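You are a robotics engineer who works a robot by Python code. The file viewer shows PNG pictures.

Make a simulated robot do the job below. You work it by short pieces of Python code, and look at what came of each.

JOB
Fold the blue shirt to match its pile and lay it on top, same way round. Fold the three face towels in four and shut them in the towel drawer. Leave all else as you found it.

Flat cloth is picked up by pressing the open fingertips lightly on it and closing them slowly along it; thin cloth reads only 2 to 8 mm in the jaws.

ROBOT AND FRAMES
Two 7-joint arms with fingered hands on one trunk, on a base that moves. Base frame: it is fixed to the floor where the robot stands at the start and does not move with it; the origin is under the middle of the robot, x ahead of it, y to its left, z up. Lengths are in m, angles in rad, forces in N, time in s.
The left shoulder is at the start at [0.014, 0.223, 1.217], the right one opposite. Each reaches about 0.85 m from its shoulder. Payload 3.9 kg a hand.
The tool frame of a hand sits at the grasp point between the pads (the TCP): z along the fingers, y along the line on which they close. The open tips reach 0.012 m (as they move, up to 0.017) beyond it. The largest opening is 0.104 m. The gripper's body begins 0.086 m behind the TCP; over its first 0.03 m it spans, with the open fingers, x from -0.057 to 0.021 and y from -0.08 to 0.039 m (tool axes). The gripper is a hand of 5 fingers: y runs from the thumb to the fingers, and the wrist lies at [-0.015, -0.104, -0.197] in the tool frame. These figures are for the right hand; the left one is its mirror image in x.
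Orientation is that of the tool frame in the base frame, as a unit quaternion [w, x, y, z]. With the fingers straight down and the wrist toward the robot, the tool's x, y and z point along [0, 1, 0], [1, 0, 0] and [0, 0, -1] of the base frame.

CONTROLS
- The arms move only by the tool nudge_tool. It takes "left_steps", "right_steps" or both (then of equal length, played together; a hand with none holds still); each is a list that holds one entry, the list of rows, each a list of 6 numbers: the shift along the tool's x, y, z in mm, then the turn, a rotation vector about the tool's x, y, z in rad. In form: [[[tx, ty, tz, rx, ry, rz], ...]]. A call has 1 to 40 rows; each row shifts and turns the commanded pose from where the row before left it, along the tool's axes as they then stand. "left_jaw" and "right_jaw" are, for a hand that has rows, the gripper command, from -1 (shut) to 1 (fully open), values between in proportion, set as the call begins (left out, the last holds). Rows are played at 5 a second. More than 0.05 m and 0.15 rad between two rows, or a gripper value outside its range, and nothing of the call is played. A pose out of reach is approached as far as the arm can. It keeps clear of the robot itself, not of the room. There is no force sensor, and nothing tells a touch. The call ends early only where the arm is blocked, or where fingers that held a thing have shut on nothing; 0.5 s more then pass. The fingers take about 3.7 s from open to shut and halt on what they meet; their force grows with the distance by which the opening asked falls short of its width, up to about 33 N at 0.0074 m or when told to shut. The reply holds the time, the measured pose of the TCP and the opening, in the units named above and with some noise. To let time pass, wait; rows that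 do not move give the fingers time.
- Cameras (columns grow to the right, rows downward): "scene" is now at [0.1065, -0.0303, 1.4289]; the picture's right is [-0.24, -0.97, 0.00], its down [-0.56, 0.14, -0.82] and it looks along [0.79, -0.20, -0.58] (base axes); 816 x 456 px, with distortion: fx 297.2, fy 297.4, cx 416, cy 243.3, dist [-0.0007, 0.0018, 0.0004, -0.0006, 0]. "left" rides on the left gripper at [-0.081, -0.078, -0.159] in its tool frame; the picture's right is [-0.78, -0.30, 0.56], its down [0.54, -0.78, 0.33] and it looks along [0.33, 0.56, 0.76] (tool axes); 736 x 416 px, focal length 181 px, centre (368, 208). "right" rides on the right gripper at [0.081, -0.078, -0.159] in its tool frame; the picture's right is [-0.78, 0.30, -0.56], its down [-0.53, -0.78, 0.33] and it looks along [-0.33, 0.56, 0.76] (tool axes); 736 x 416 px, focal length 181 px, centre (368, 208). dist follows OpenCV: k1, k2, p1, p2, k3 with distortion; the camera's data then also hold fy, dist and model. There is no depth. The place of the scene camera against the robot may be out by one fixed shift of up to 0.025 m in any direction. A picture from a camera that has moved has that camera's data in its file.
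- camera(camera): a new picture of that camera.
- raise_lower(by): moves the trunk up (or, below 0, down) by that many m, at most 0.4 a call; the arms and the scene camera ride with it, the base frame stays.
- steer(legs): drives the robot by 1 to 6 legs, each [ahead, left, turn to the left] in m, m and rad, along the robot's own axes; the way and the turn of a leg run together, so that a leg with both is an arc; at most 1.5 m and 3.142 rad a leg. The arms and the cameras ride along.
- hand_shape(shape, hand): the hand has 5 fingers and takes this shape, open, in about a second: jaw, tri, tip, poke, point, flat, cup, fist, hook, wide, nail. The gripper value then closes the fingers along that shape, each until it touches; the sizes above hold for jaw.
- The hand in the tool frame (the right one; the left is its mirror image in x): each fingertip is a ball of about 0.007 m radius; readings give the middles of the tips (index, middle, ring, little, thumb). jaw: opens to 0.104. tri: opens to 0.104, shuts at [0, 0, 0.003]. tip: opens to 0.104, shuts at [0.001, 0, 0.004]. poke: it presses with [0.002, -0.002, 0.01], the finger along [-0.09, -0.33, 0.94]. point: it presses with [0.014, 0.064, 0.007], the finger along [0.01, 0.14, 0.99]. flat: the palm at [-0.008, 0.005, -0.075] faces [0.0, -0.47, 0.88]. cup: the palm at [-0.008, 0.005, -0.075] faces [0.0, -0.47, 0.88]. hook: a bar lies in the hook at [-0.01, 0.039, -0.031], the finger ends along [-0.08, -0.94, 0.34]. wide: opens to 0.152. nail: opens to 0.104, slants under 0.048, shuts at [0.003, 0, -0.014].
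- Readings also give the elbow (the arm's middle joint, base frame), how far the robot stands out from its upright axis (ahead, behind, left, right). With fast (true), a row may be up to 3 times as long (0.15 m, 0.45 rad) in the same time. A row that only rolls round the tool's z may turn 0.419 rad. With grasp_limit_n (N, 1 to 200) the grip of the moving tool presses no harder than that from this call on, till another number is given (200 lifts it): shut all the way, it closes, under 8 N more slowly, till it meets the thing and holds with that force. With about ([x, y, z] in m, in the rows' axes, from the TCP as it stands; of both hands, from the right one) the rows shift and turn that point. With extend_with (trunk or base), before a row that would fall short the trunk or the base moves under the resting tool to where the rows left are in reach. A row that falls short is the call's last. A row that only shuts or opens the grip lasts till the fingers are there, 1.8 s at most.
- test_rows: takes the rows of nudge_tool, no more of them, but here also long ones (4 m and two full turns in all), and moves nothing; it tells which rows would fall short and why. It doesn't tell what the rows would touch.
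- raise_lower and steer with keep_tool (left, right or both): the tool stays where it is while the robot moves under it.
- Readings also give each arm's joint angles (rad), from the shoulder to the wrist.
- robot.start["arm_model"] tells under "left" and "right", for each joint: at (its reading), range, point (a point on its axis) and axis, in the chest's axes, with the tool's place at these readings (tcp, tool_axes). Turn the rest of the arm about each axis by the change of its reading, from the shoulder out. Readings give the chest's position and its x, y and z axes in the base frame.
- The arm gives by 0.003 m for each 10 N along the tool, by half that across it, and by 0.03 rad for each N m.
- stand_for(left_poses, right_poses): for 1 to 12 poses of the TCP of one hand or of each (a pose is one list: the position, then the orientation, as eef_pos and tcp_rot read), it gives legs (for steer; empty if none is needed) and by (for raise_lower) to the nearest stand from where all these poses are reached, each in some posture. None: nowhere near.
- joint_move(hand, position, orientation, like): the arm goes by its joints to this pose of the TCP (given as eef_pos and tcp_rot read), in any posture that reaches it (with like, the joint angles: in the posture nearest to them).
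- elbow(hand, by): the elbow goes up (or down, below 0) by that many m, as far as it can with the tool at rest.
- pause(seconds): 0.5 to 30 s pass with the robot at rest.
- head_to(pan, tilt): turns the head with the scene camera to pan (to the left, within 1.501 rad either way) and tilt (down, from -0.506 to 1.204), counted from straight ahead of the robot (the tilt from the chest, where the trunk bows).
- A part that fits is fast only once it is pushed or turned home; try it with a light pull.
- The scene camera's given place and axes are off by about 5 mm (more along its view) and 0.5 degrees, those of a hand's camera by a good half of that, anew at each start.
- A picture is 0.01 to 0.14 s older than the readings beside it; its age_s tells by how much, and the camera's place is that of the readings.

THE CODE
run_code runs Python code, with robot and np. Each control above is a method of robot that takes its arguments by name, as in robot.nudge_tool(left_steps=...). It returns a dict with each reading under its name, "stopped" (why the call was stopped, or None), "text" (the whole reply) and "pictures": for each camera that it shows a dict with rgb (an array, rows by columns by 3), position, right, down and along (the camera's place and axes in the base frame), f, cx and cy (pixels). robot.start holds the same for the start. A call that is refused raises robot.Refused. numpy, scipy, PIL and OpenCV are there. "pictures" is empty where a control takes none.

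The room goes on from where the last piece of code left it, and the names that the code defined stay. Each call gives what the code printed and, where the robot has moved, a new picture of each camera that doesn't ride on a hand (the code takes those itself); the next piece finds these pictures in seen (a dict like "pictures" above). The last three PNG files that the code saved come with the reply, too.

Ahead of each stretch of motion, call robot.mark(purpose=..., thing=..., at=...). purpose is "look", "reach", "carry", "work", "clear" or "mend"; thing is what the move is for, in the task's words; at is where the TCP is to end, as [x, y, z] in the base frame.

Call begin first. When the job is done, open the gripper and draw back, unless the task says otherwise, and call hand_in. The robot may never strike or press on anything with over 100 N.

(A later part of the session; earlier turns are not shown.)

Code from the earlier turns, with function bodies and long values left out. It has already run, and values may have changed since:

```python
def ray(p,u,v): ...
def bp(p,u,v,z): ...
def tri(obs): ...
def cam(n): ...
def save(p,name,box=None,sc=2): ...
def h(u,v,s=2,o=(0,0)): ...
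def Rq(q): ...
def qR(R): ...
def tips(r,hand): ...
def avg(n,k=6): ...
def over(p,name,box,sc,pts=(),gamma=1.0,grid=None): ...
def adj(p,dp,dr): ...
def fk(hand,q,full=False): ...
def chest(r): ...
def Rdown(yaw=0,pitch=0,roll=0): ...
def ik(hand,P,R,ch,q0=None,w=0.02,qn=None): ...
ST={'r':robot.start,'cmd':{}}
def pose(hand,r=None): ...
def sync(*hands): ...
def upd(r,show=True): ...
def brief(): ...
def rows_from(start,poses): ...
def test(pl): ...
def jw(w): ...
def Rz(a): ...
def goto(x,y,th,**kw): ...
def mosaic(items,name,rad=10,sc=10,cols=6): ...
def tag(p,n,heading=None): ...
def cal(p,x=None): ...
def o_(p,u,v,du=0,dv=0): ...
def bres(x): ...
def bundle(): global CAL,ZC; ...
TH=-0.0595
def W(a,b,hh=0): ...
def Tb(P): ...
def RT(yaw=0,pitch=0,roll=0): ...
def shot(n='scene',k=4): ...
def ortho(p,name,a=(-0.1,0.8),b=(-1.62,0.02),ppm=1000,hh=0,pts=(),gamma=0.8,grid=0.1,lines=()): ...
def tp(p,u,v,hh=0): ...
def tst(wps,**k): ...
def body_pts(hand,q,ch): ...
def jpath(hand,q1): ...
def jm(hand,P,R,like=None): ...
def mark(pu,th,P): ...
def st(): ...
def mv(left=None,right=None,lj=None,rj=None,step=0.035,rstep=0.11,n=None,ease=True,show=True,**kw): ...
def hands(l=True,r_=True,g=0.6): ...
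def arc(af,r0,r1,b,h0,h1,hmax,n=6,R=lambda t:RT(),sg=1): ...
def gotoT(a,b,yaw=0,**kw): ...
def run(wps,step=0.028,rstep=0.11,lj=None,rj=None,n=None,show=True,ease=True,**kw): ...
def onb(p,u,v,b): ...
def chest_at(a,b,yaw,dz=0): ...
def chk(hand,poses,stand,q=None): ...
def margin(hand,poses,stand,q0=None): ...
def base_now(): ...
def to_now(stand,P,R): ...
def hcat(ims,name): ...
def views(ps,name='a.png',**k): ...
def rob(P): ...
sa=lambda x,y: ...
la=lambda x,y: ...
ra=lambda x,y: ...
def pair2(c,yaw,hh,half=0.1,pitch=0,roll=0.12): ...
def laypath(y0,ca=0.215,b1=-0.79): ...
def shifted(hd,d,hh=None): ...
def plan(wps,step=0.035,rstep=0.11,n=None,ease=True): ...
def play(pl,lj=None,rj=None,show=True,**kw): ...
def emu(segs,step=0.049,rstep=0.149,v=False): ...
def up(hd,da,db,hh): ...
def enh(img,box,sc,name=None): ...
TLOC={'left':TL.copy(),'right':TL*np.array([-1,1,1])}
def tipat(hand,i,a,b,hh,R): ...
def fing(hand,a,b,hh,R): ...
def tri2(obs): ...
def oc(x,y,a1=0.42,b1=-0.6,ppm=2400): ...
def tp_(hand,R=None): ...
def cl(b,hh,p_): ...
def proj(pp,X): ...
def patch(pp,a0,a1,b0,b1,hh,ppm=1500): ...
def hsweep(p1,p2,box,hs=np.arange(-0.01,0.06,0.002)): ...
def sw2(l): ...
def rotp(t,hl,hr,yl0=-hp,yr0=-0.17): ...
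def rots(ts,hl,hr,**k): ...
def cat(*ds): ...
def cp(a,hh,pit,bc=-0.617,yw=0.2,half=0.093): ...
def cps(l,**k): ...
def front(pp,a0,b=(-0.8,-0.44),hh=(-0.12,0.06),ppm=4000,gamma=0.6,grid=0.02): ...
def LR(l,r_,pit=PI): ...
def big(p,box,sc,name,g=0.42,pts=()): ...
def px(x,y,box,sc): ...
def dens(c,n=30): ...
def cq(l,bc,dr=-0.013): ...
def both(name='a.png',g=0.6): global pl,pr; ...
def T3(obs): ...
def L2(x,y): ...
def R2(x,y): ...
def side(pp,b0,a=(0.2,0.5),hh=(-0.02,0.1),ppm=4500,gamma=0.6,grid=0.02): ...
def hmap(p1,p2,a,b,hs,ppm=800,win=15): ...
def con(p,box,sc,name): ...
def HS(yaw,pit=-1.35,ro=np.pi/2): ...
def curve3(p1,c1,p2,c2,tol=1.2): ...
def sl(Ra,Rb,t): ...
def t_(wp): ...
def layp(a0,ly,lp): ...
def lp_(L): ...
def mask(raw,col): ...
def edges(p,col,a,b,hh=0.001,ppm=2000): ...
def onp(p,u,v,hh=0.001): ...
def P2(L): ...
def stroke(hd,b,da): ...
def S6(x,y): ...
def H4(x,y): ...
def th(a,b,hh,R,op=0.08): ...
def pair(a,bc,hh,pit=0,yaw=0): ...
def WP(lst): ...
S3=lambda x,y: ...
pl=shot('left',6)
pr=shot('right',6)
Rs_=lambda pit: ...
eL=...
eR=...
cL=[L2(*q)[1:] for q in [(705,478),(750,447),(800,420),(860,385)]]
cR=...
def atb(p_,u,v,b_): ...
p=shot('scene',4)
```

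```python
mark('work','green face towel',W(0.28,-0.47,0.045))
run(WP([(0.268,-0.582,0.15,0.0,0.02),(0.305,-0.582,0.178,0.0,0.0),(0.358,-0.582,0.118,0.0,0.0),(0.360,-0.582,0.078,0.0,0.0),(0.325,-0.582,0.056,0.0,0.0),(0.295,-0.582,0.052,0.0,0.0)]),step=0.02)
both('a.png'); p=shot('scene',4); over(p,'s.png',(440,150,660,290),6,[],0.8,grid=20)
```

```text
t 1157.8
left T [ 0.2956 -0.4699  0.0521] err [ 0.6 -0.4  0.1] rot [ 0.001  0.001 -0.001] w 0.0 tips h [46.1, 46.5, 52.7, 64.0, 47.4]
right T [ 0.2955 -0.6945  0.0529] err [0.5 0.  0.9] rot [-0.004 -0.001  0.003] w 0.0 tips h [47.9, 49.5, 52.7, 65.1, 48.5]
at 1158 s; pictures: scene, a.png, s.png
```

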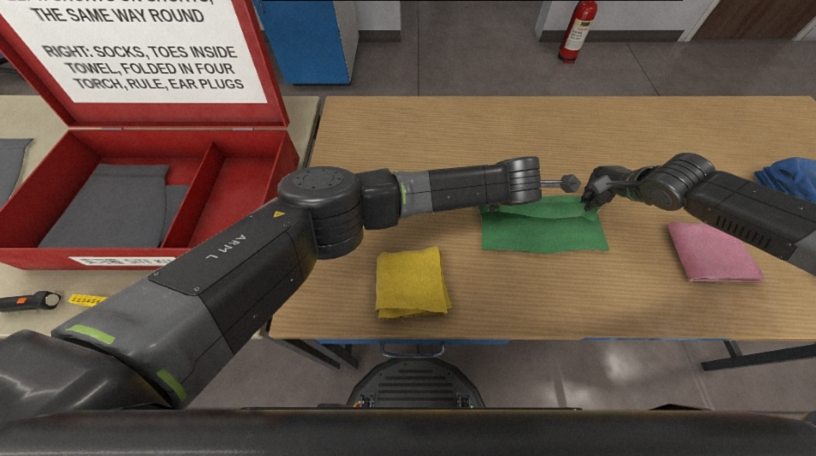

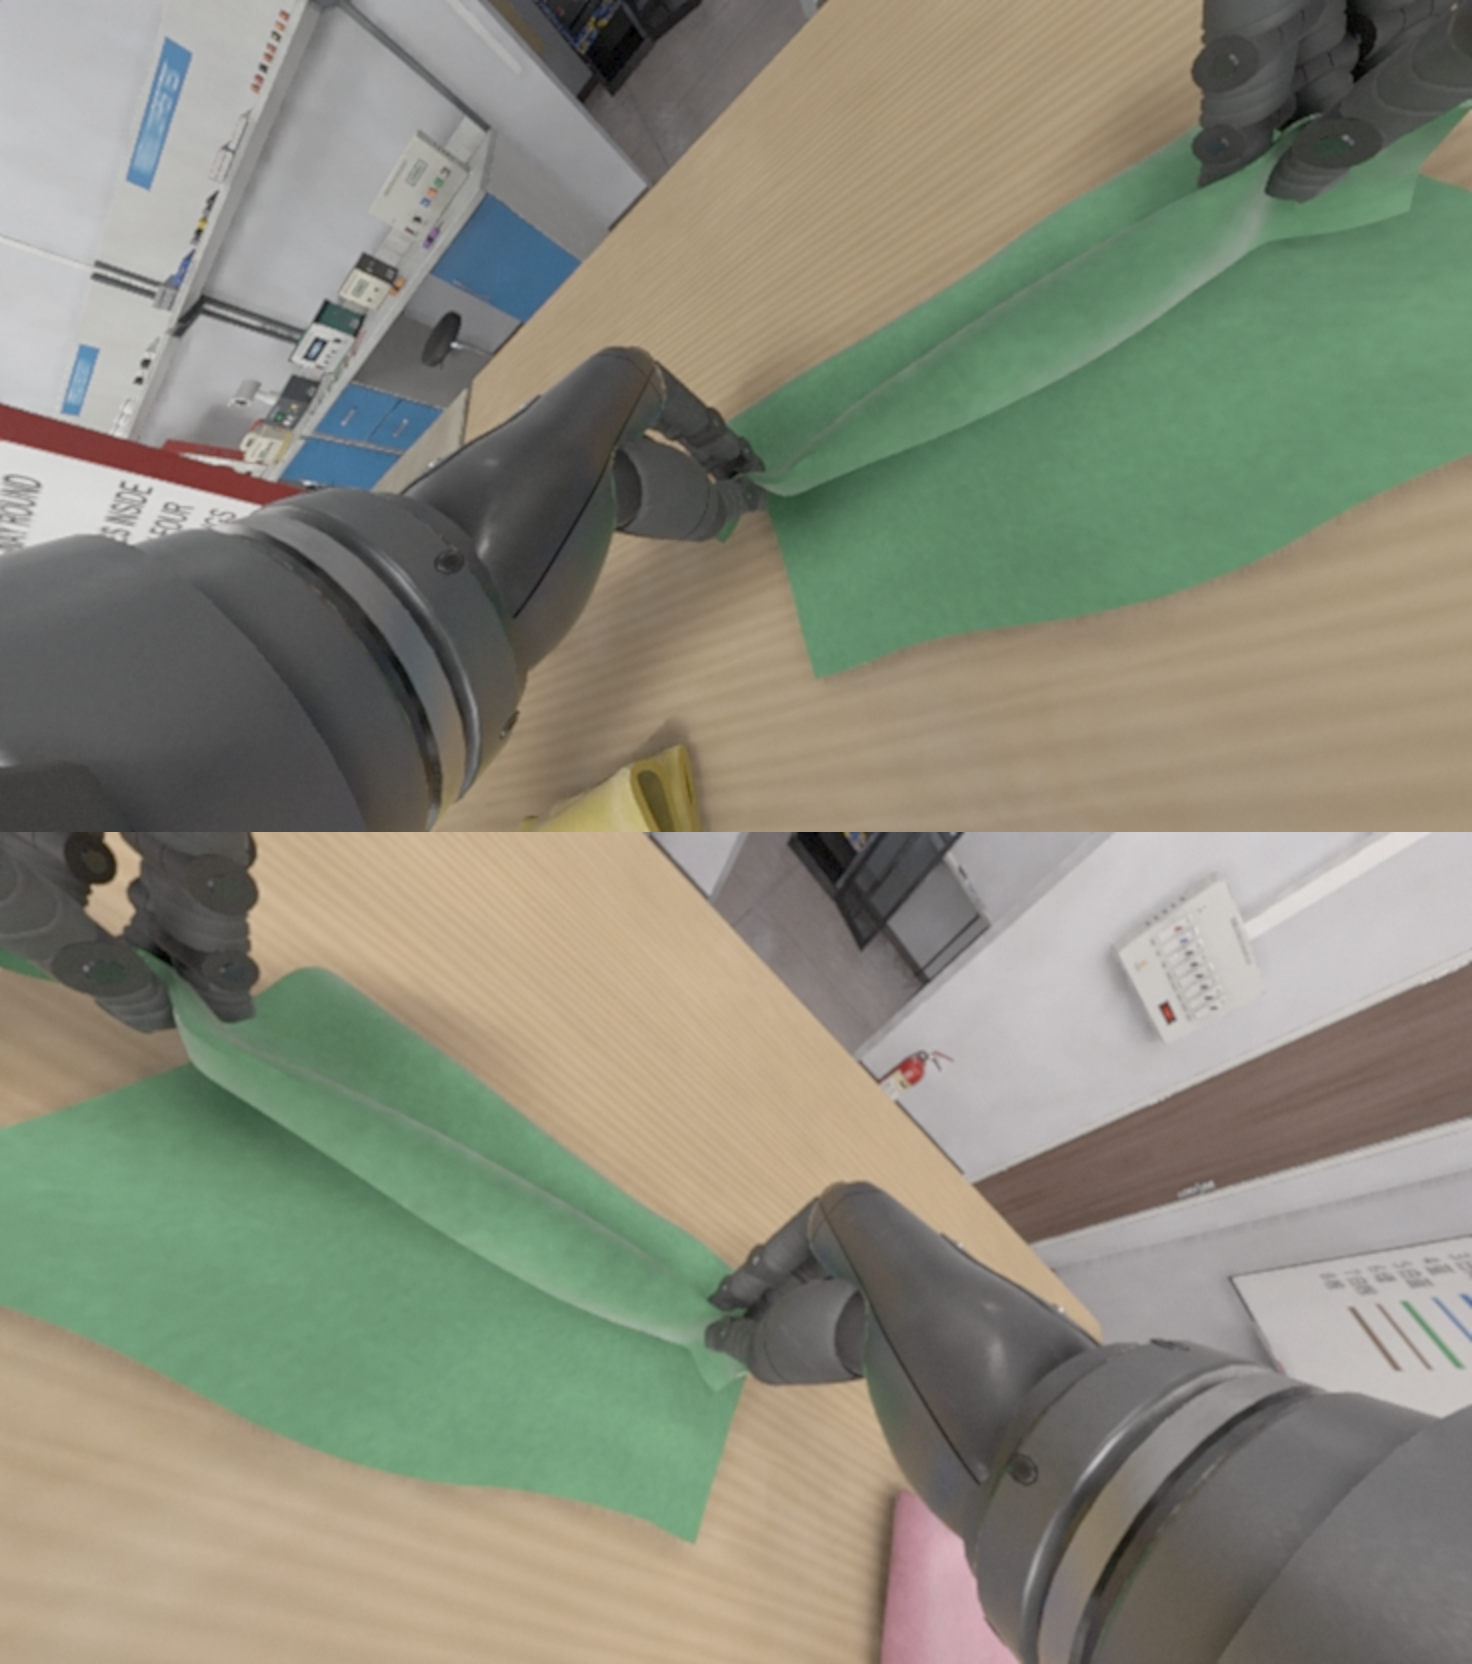

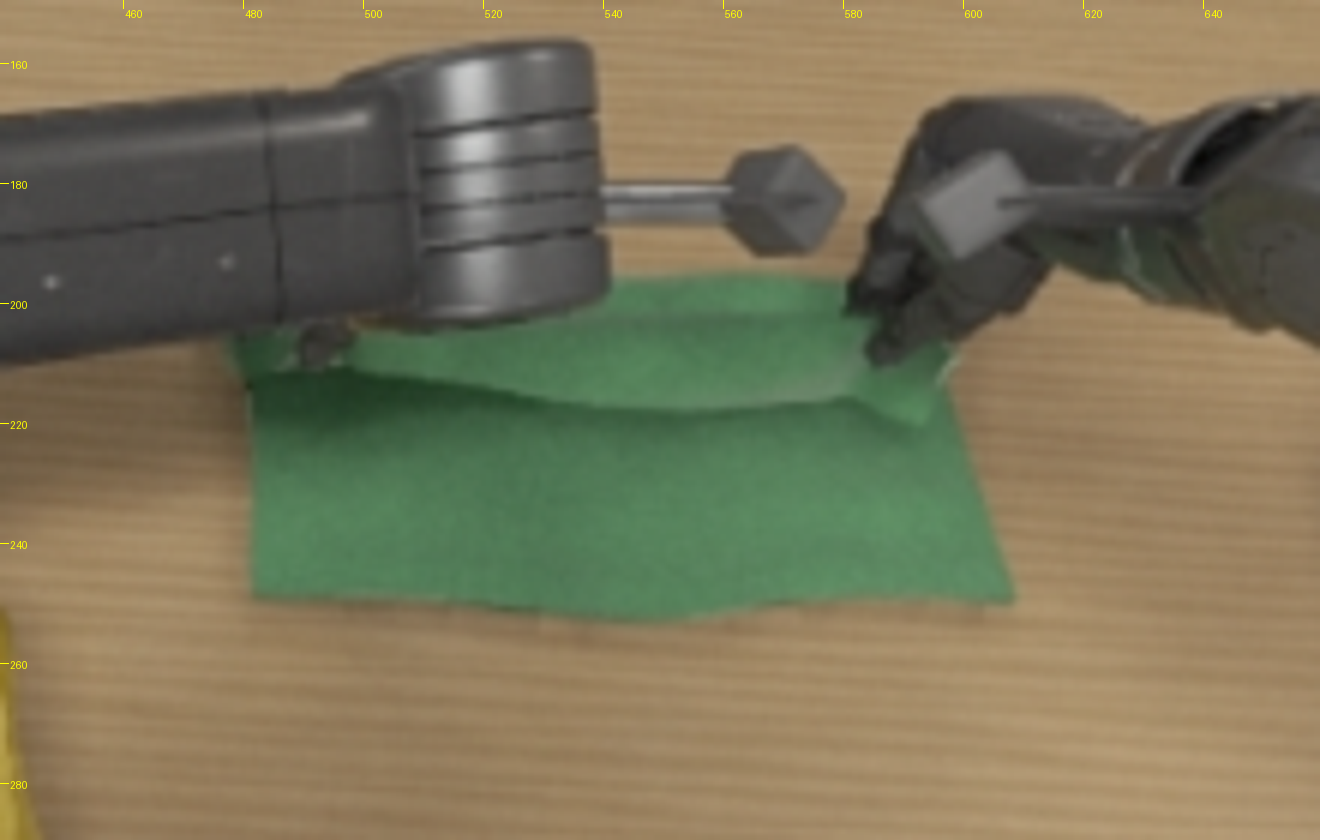

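```python
S6=lambda x,y:(p,440+x/6-0.5,150+y/6-0.5)
print('lower edge',[onp(*q).tolist() for q in [L2(818,680),L2(940,637),L2(1150,597),L2(1350,503),R2(696,1542),S6(252,598),S6(1016,603)]])
print('sides',[onp(*q).tolist() for q in [L2(775,520),R2(190,1064),R2(740,1390),L2(1430,178)]])
print('fold',[onp(*q,0.015).tolist() for q in [R2(325,970),R2(560,1150),L2(1000,250),L2(1195,130),S6(700,272)]])
print('right corner',T3([S6(922,428),L2(1410,210),R2(717,1391)]))
print('left corner',T3([S6(247,387),L2(722,543)]))
eR=[R2(*q)[1:] for q in [(172,1000),(190,1055),(215,1082),(280,1125),(370,1185),(460,1245),(550,1295),(620,1325),(690,1348)]]
for q in curve3(p,[S6(*q)[1:] for q in [(370,374),(450,385),(550,403),(680,410),(780,404),(845,397)]],pr,eR): print(q)
print(S6(322,350), [np.round(Tb(t),4) for t in tips(ST['r'],'left')])
```

```text
lower edge [[0.2014, -0.4482, 0.001], [0.2018, -0.5138, 0.001], [0.1926, -0.5893, 0.001], [0.1999, -0.6516, 0.001], [0.2011, -0.7446, 0.001], [0.2012, -0.4455, 0.001], [0.1997, -0.7437, 0.001]]
sides [[0.2852, -0.4577, 0.001], [0.2926, -0.456, 0.001], [0.281, -0.7442, 0.001], [0.2808, -0.7478, 0.001]]
fold [[0.3579, -0.4533, 0.015], [0.3478, -0.5765, 0.015], [0.3507, -0.6433, 0.015], [0.3453, -0.7259, 0.015], [0.3513, -0.6491, 0.015]]
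right corner (array([ 0.268, -0.717,  0.022]), [[0.4, -0.2], [-1.9, 1.3], [-0.1, 0.2]])
left corner (array([ 0.273, -0.443,  0.043]), [[-0.1, -0.4], [0.7, 0.7]])
((501.1666666666667, 211.83333333333334), [0.278, -0.492, 0.044], 0.0)
((514.5, 213.66666666666669), [0.274, -0.523, 0.042], 0.1)
((531.1666666666666, 216.66666666666669), [0.271, -0.564, 0.034], 0.5)
((552.8333333333334, 217.83333333333331), [0.27, -0.616, 0.031], 0.0)
((569.5, 216.83333333333331), [0.274, -0.658, 0.029], 0.1)
((580.3333333333334, 215.66666666666669), [0.28, -0.687, 0.025], 0.4)
({'position': array([ 0.5443, -0.4756,  1.402 ]), 'right': array([-0.0557, -0.9985, -0.0038]), 'down': array([-0.8715,  0.0505, -0.4878]), 'along': array([ 0.4872, -0.0239, -0.873 ]), 'f': 297.2, 'cx': 416.0, 'cy': 243.3, 'fy': 297.4, 'dist': array([-0.0007,  0.0018,  0.0004, -0.0006,  0.    ]), 'model': 'radial', 'age_s': 0.02, 'rgb': array([[[230, 226, 219],
        [230, 226, 219],
        [230, 228, 220],
        ...,
        [ 50,  36,  28],
        [ 48,  34,  27],
        [ 49,  35,  28]],

       [[230, 227, 219],
        [231, 228, 220],
        [231, 228, 220],
        ...,
        [ 50,  35,  28],
        [ 48,  34,  26],
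        [ 48,  33,  27]],

       [[230, 226, 218],
        [232, 228, 220],
        [232, 228, 220],
        ...,
        [ 48,  34,  27],
        [ 47,  34,  26],
        [ 46,  34,  26]],

       ...,

       [[135, 130, 125],
        [134, 128, 124],
        [130, 125, 121],
        ...,
        [ 53,  53,  52],
        [ 54,  53,  52],
        [ 54,  53,  53]],

       [[134, 129, 125],
        [135, 129, 125],
        [133, 128, 123],
        ...,
        [ 55,  54,  54],
        [ 54,  53,  52],
        [ 56,  53,  53]],

       [[117, 113, 108],
        [116, 112, 108],
        [114, 109, 104],
        ...,
        [ 56,  55,  54],
        [ 55,  54,  52],
        [ 58,  54,  53]]], shape=(456, 816, 3), dtype=uint8), 'name': 'scene', 'heading': -0.058}, 493.1666666666667, 207.83333333333334) [array([ 0.3001, -0.4769,  0.0461]), array([ 0.3012, -0.4606,  0.0465]), array([ 0.2964, -0.4425,  0.0527]), array([ 0.2975, -0.427 ,  0.064 ]), array([ 0.2865, -0.4712,  0.0474])]
at 1158 s; pictures: none, as the robot has not moved
```

```python
R0_=RT(0,0)
wp={'left':[(W(0.25,-0.476,0.046),R0_),(W(0.217,-0.480,0.036),R0_),(W(0.216,-0.480,0.024),R0_),(W(0.220,-0.480,0.016),R0_)],
    'right':[(W(0.25,-0.706,0.047),R0_),(W(0.212,-0.714,0.040),R0_),(W(0.216,-0.714,0.026),R0_),(W(0.228,-0.714,0.016),R0_)]}
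run(wp,step=0.014)
mark('clear','green face towel',W(0.24,-0.48,0.06))
mv(left=[(W(0.220,-0.480,0.018),R0_)],right=[(W(0.228,-0.714,0.018),R0_)],n=4,lj=0.032,rj=0.032,show=False)
run({'left':[(W(0.222,-0.480,0.045),R0_),(W(0.235,-0.480,0.066),RT(0,0.1))],'right':[(W(0.230,-0.714,0.045),R0_),(W(0.24,-0.712,0.066),RT(0,0.1))]})
both('a.png'); p=shot('scene',4); over(p,'s.png',(440,150,660,290),6,[],0.8,grid=20)
```

```text
t 1160.2
left T [ 0.2187 -0.4807  0.0178] err [-1.3 -0.7  1.8] rot [ 0.003 -0.    -0.001] w 0.0 tips h [11.8, 12.2, 18.5, 29.7, 13.1]
right T [ 0.2272 -0.713   0.019 ] err [-0.8  1.   3. ] rot [ 0.001 -0.004  0.001] w 0.0 tips h [14.0, 16.3, 18.7, 30.9, 14.6]
t 1163.3
left T [ 0.2354 -0.481   0.0667] err [ 0.4 -1.   0.7] rot [ 0.004 -0.002 -0.003] w 0.0333 tips h [60.3, 60.3, 64.3, 76.6, 65.9]
right T [ 0.2402 -0.7118  0.0668] err [0.2 0.2 0.8] rot [ 0.001 -0.005  0.003] w 0.0315 tips h [60.5, 60.2, 63.5, 75.7, 65.8]
at 1163 s; pictures: scene, a.png, s.png
```

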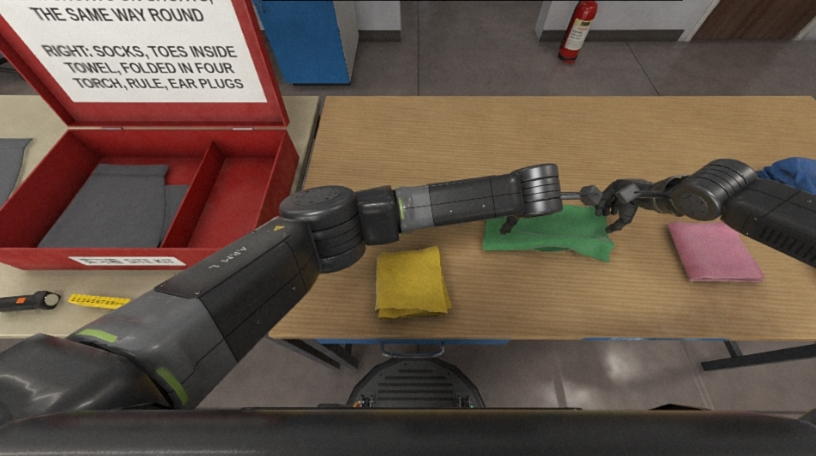

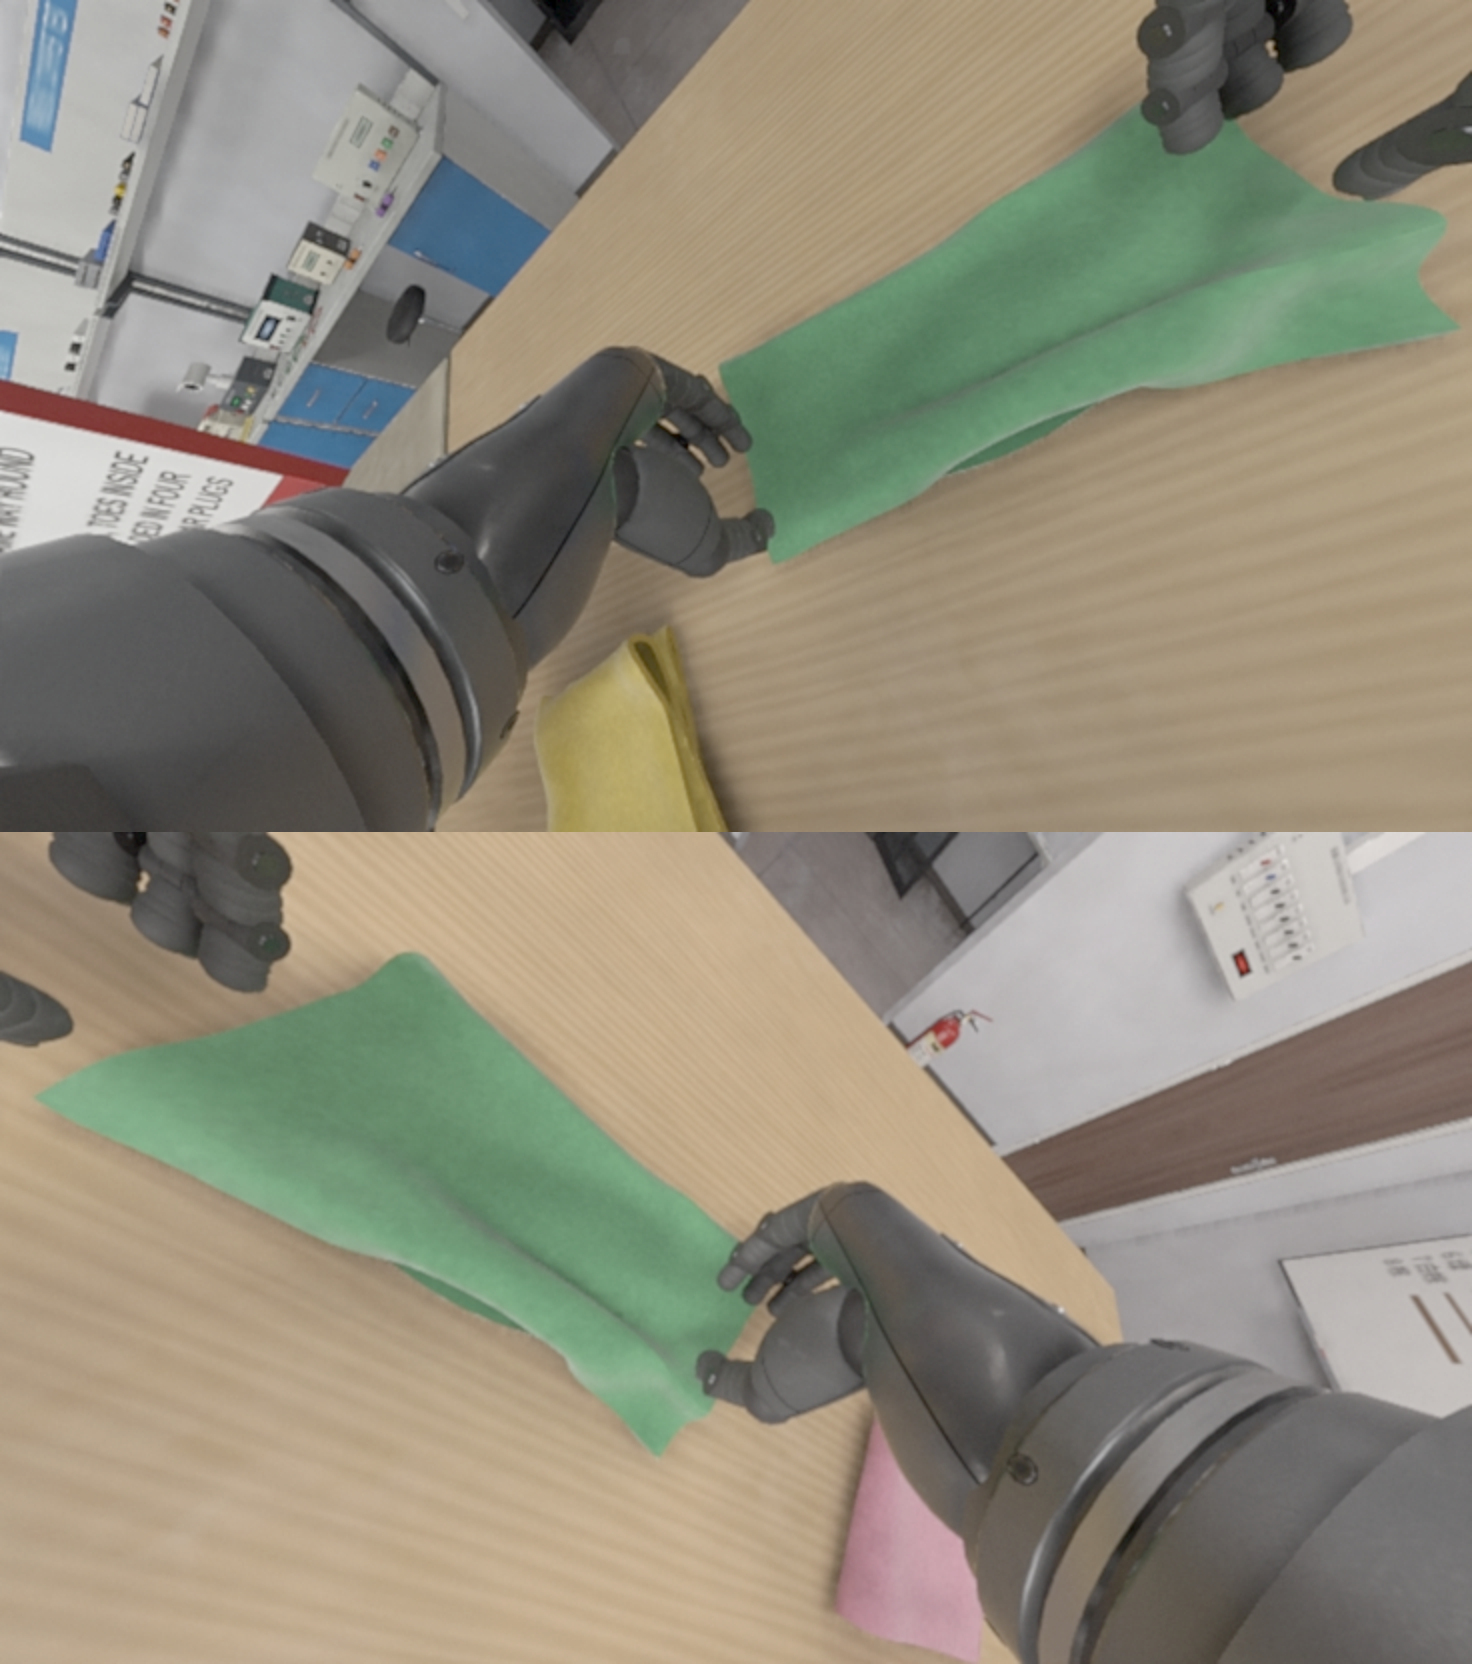

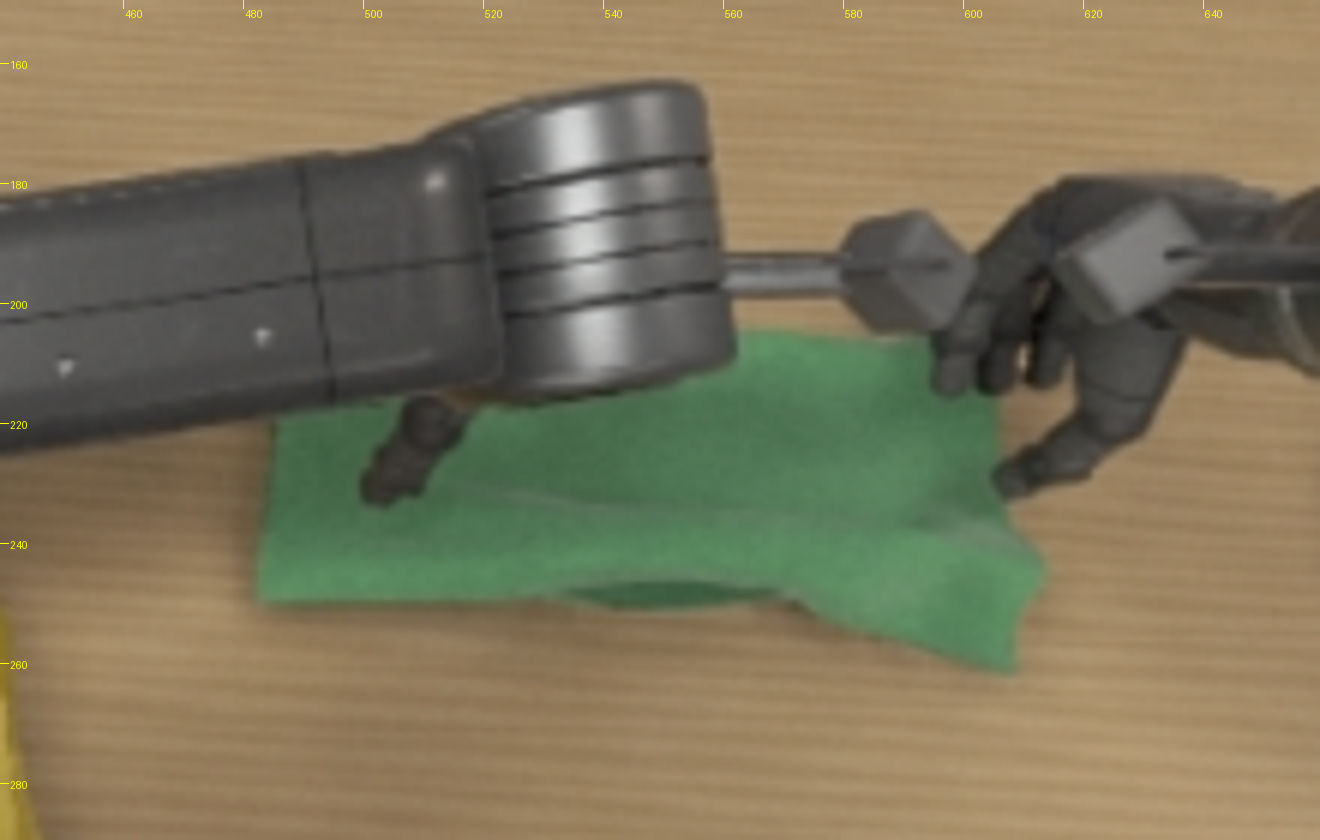

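```python
print('left corner',T3([S6(258,603),L2(775,563),R2(36,1098)]))
print('right corner',T3([S6(1018,676),L2(1460,327),R2(659,1456)]))
print('right crest',T3([S6(1045,572),L2(1445,222),R2(712,1412)]))
print('fold left',T3([L2(720,368),R2(408,953)]))
print('fold',[onp(*q,0.01).tolist() for q in [R2(440,968),R2(620,1150),L2(900,268),L2(1020,190),L2(1140,108),S6(760,327),S6(930,340)]])
print('lower edge',[onp(*q).tolist() for q in [L2(1020,447),S6(660,610)]])
print('side',[onp(*q,0.004).tolist() for q in [L2(1235,120),L2(1320,195),L2(750,470),R2(200,1035)]])
ortho(pl,'l.png',a=(0.14,0.38),b=(-0.80,-0.40),ppm=3500,hh=0.006,grid=0.02);ortho(pr,'r.png',a=(0.14,0.38),b=(-0.80,-0.40),ppm=3500,hh=0.006,grid=0.02);
print(TLOC)
```

```text
left corner (array([ 0.199, -0.448, -0.001]), [[0.1, 0.1], [-0.3, 0.3], [1.5, 0.2]])
right corner (array([ 0.169, -0.735,  0.   ]), [[0.0, -0.3], [-3.2, 1.0], [0.5, 0.9]])
right crest (array([ 0.2  , -0.743,  0.024]), [[0.5, 0.1], [-1.8, -1.0], [-1.0, 0.2]])
fold left (array([ 0.335, -0.481,  0.027]), [[0.4, 0.5], [0.3, -0.9]])
fold [[0.3522, -0.482, 0.01], [0.3217, -0.6177, 0.01], [0.3251, -0.6175, 0.01], [0.3197, -0.6893, 0.01], [0.3175, -0.7481, 0.01], [0.3253, -0.6701, 0.01], [0.3187, -0.7395, 0.01]]
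lower edge [[0.1969, -0.6043, 0.001], [0.1957, -0.6037, 0.001]]
side [[0.2844, -0.764, 0.004], [0.2333, -0.7512, 0.004], [0.263, -0.4603, 0.004], [0.2487, -0.4559, 0.004]]
{'left': array([[-0.0056,  0.0299,  0.0033],
       [ 0.0106,  0.0297,  0.0049],
       [ 0.0268,  0.0299,  0.0001],
       [ 0.0429,  0.0317, -0.0116],
       [ 0.0001, -0.0314,  0.0031]]), 'right': array([[ 0.0056,  0.0299,  0.0033],
       [-0.0106,  0.0297,  0.0049],
       [-0.0268,  0.0299,  0.0001],
       [-0.0429,  0.0317, -0.0116],
       [-0.0001, -0.0314,  0.0031]])}
at 1163 s; pictures: l.png, r.png
```

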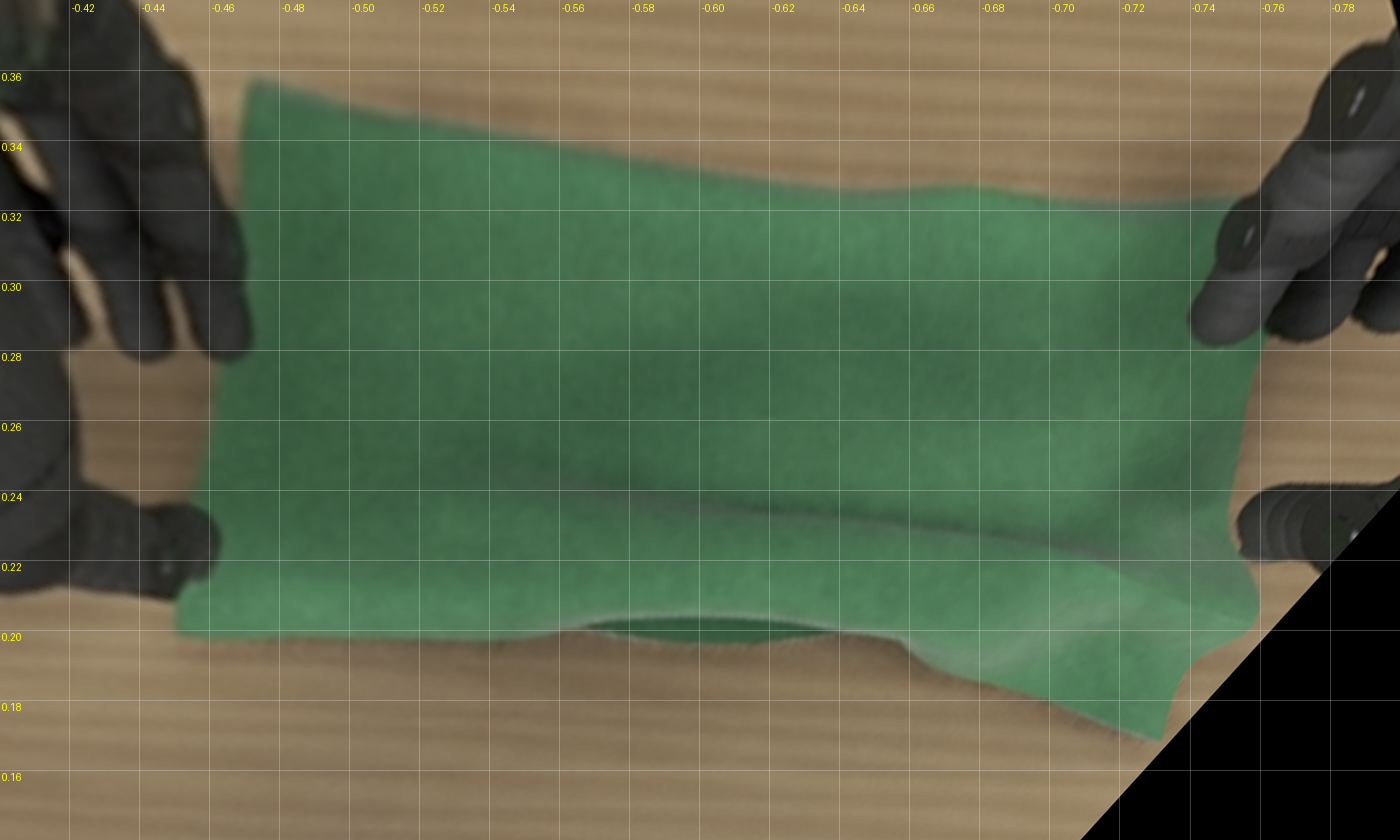

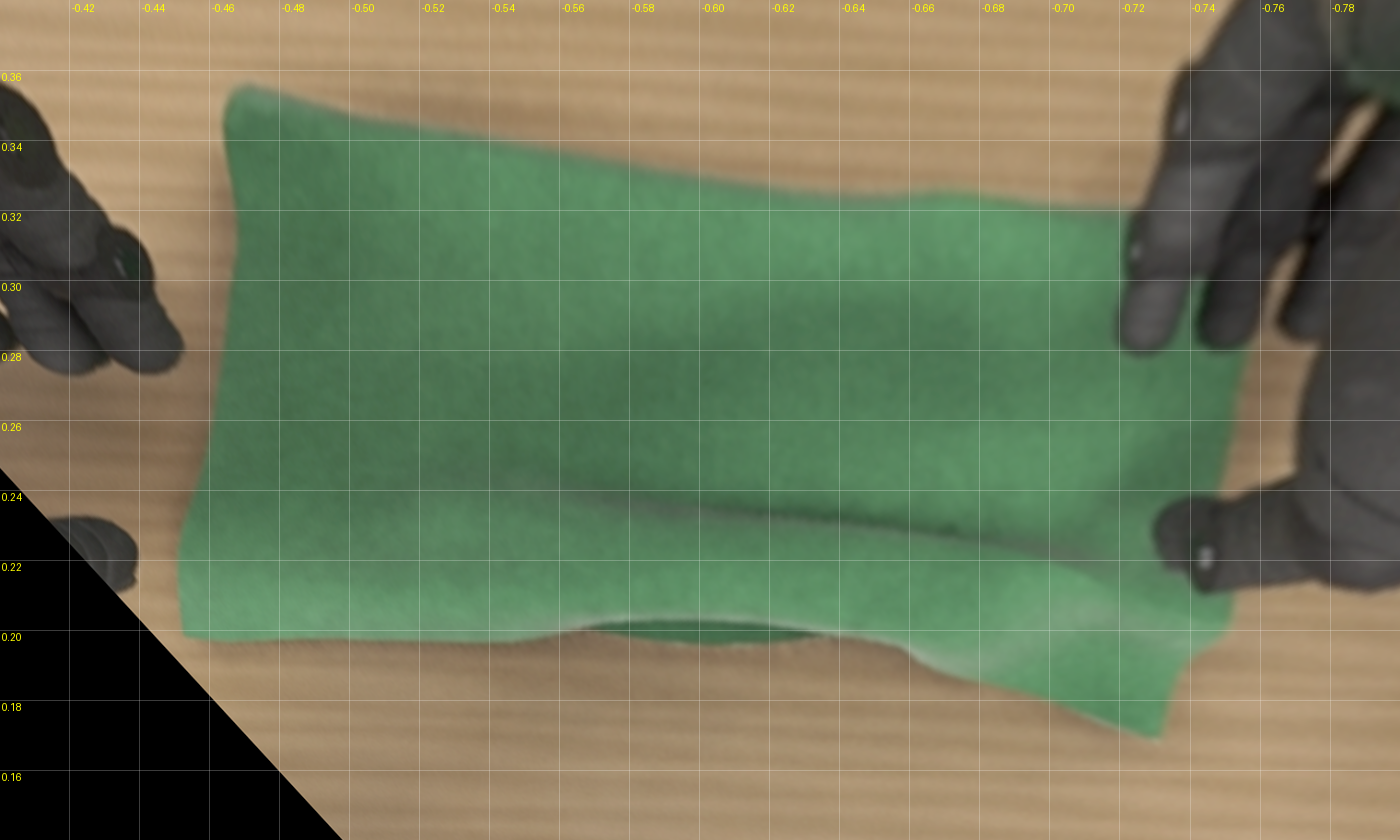

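```python
print(ST['r']['time_s']); st()
Rc=RT(0,0.28)
loc=np.array(ST['r']['right_fingertips'][1]); print(loc)
ft=lambda a,b,hh:(W(a,b,hh)-Rc@loc,Rc)
mark('mend','green face towel',ft(0.335,-0.703,0.0115)[0])
run({'right':[ft(0.279,-0.703,0.03),ft(0.282,-0.703,0.0115)]},n=5)
run({'right':[ft(0.312,-0.704,0.0115)]},n=5)
both('a.png'); p=shot('scene',4); over(p,'s.png',(440,150,660,290),6,[],0.8,grid=20)
```

```text
1163.3
left T [ 0.2354 -0.481   0.0667] err [ 0.4 -1.   0.7] rot [ 0.004 -0.002 -0.003] w 0.0333 tips h [60.3, 60.3, 64.3, 76.6, 65.9]
right T [ 0.2402 -0.7118  0.0668] err [0.2 0.2 0.8] rot [ 0.001 -0.005  0.003] w 0.0315 tips h [60.5, 60.2, 63.5, 75.7, 65.8]
[-0.0102  0.0233  0.0044]
t 1164.7
left T [ 0.2351 -0.4808  0.0665] err [ 0.1 -0.8  0.5] rot [ 0.002 -0.004 -0.003] w 0.0333 tips h [60.2, 60.2, 64.1, 76.3, 65.6]
right T [ 0.2609 -0.693   0.0228] err [ 0.  -0.2  0.6] rot [-0.004 -0.     0.   ] w 0.0315 tips h [12.5, 12.2, 15.5, 26.7, 26.3]
t 1166.1
left T [ 0.2352 -0.4807  0.0666] err [ 0.2 -0.7  0.6] rot [ 0.002 -0.004 -0.003] w 0.0333 tips h [60.3, 60.3, 64.2, 76.4, 65.7]
right T [ 0.2904 -0.6937  0.0231] err [-0.5  0.1  0.9] rot [-0.001 -0.    -0.   ] w 0.0315 tips h [12.8, 12.5, 15.7, 26.9, 26.6]
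at 1166 s; pictures: scene, a.png, s.png
```

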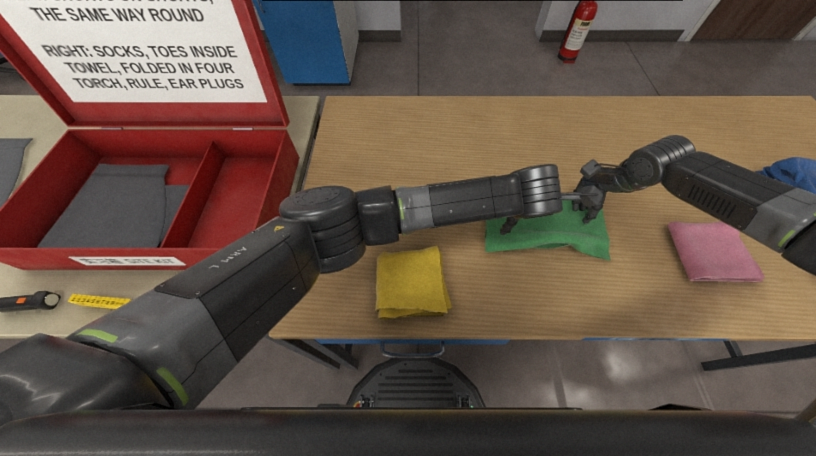

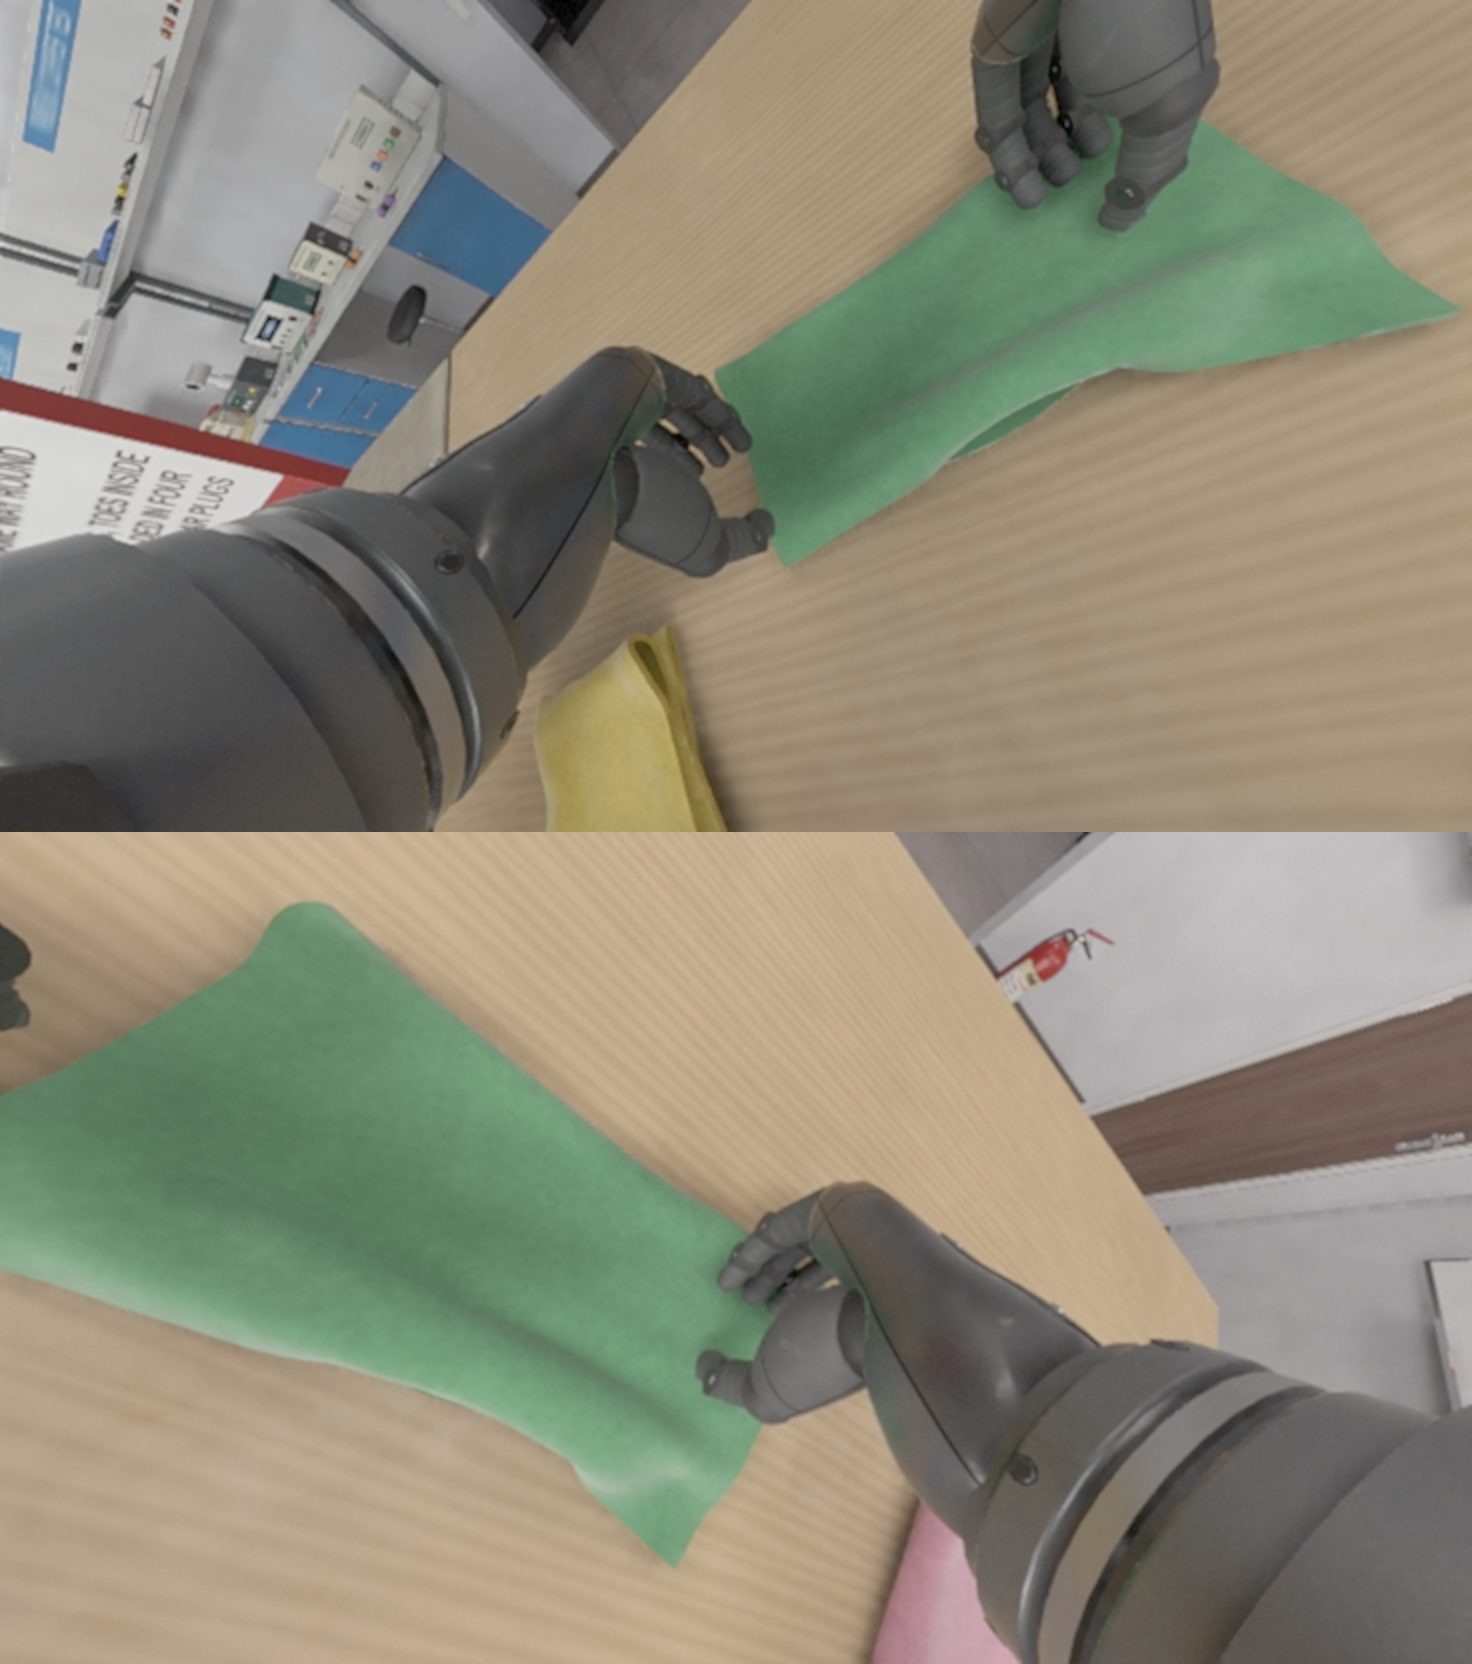

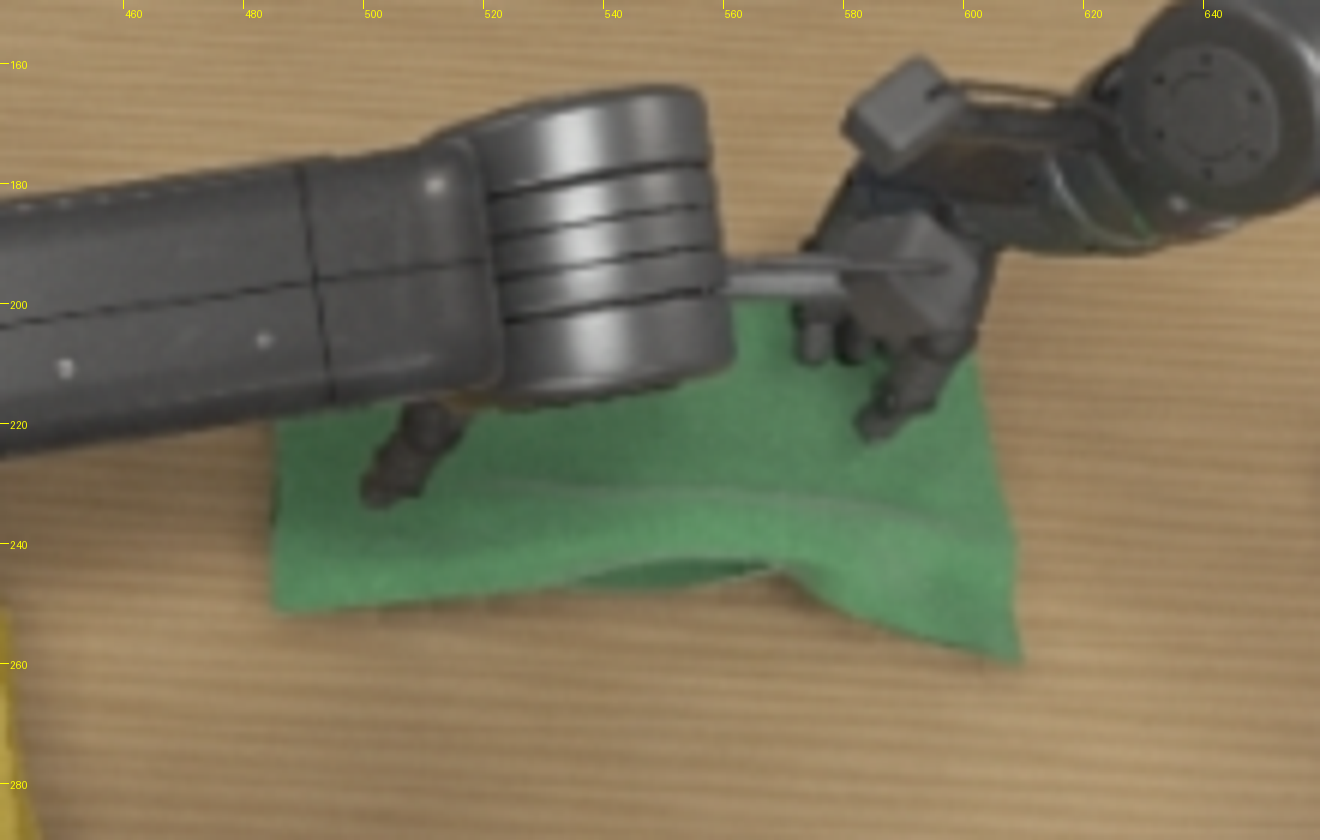

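```python
print('left corner',T3([S6(275,612),L2(785,567)]))
print('right corner',T3([S6(1025,666),L2(1460,312),R2(677,1568)]))
print('right crest',T3([S6(1017,540),L2(1352,208),R2(745,1465)]))
print('junction',T3([S6(780,568),L2(1118,370),R2(570,1458)]))
print('fold',[onp(*q,0.01).tolist() for q in [R2(340,912),R2(500,1060),R2(680,1190),L2(900,250),L2(990,180),S6(760,298)]])
print('lower edge',[onp(*q).tolist() for q in [L2(950,462),L2(1020,420),L2(1080,385),S6(660,590)]])
ortho(pl,'l.png',a=(0.14,0.38),b=(-0.80,-0.40),ppm=3500,hh=0.006,grid=0.02);
over(p,'s.png',(520,190,620,270),14,[],0.7,grid=10);
```

```text
left corner (array([ 0.195, -0.454, -0.   ]), [[0.1, 0.2], [-0.3, -0.3]])
right corner (array([ 0.173, -0.739,  0.   ]), [[0.2, -0.1], [-1.3, 0.9], [0.3, 0.1]])
right crest (array([ 0.226, -0.753,  0.001]), [[0.4, 0.6], [-6.1, -0.8], [-0.1, 1.7]])
junction (array([ 0.207, -0.654,  0.012]), [[2.5, 0.5], [0.5, -0.9], [-4.6, -5.0]])
fold [[0.3496, -0.4705, 0.01], [0.338, -0.5414, 0.01], [0.3374, -0.6391, 0.01], [0.3367, -0.6244, 0.01], [0.3384, -0.6845, 0.01], [0.3408, -0.6737, 0.01]]
lower edge [[0.2058, -0.5728, 0.001], [0.2086, -0.6123, 0.001], [0.2104, -0.6423, 0.001], [0.2047, -0.6055, 0.001]]
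at 1166 s; pictures: l.png, s.png
```

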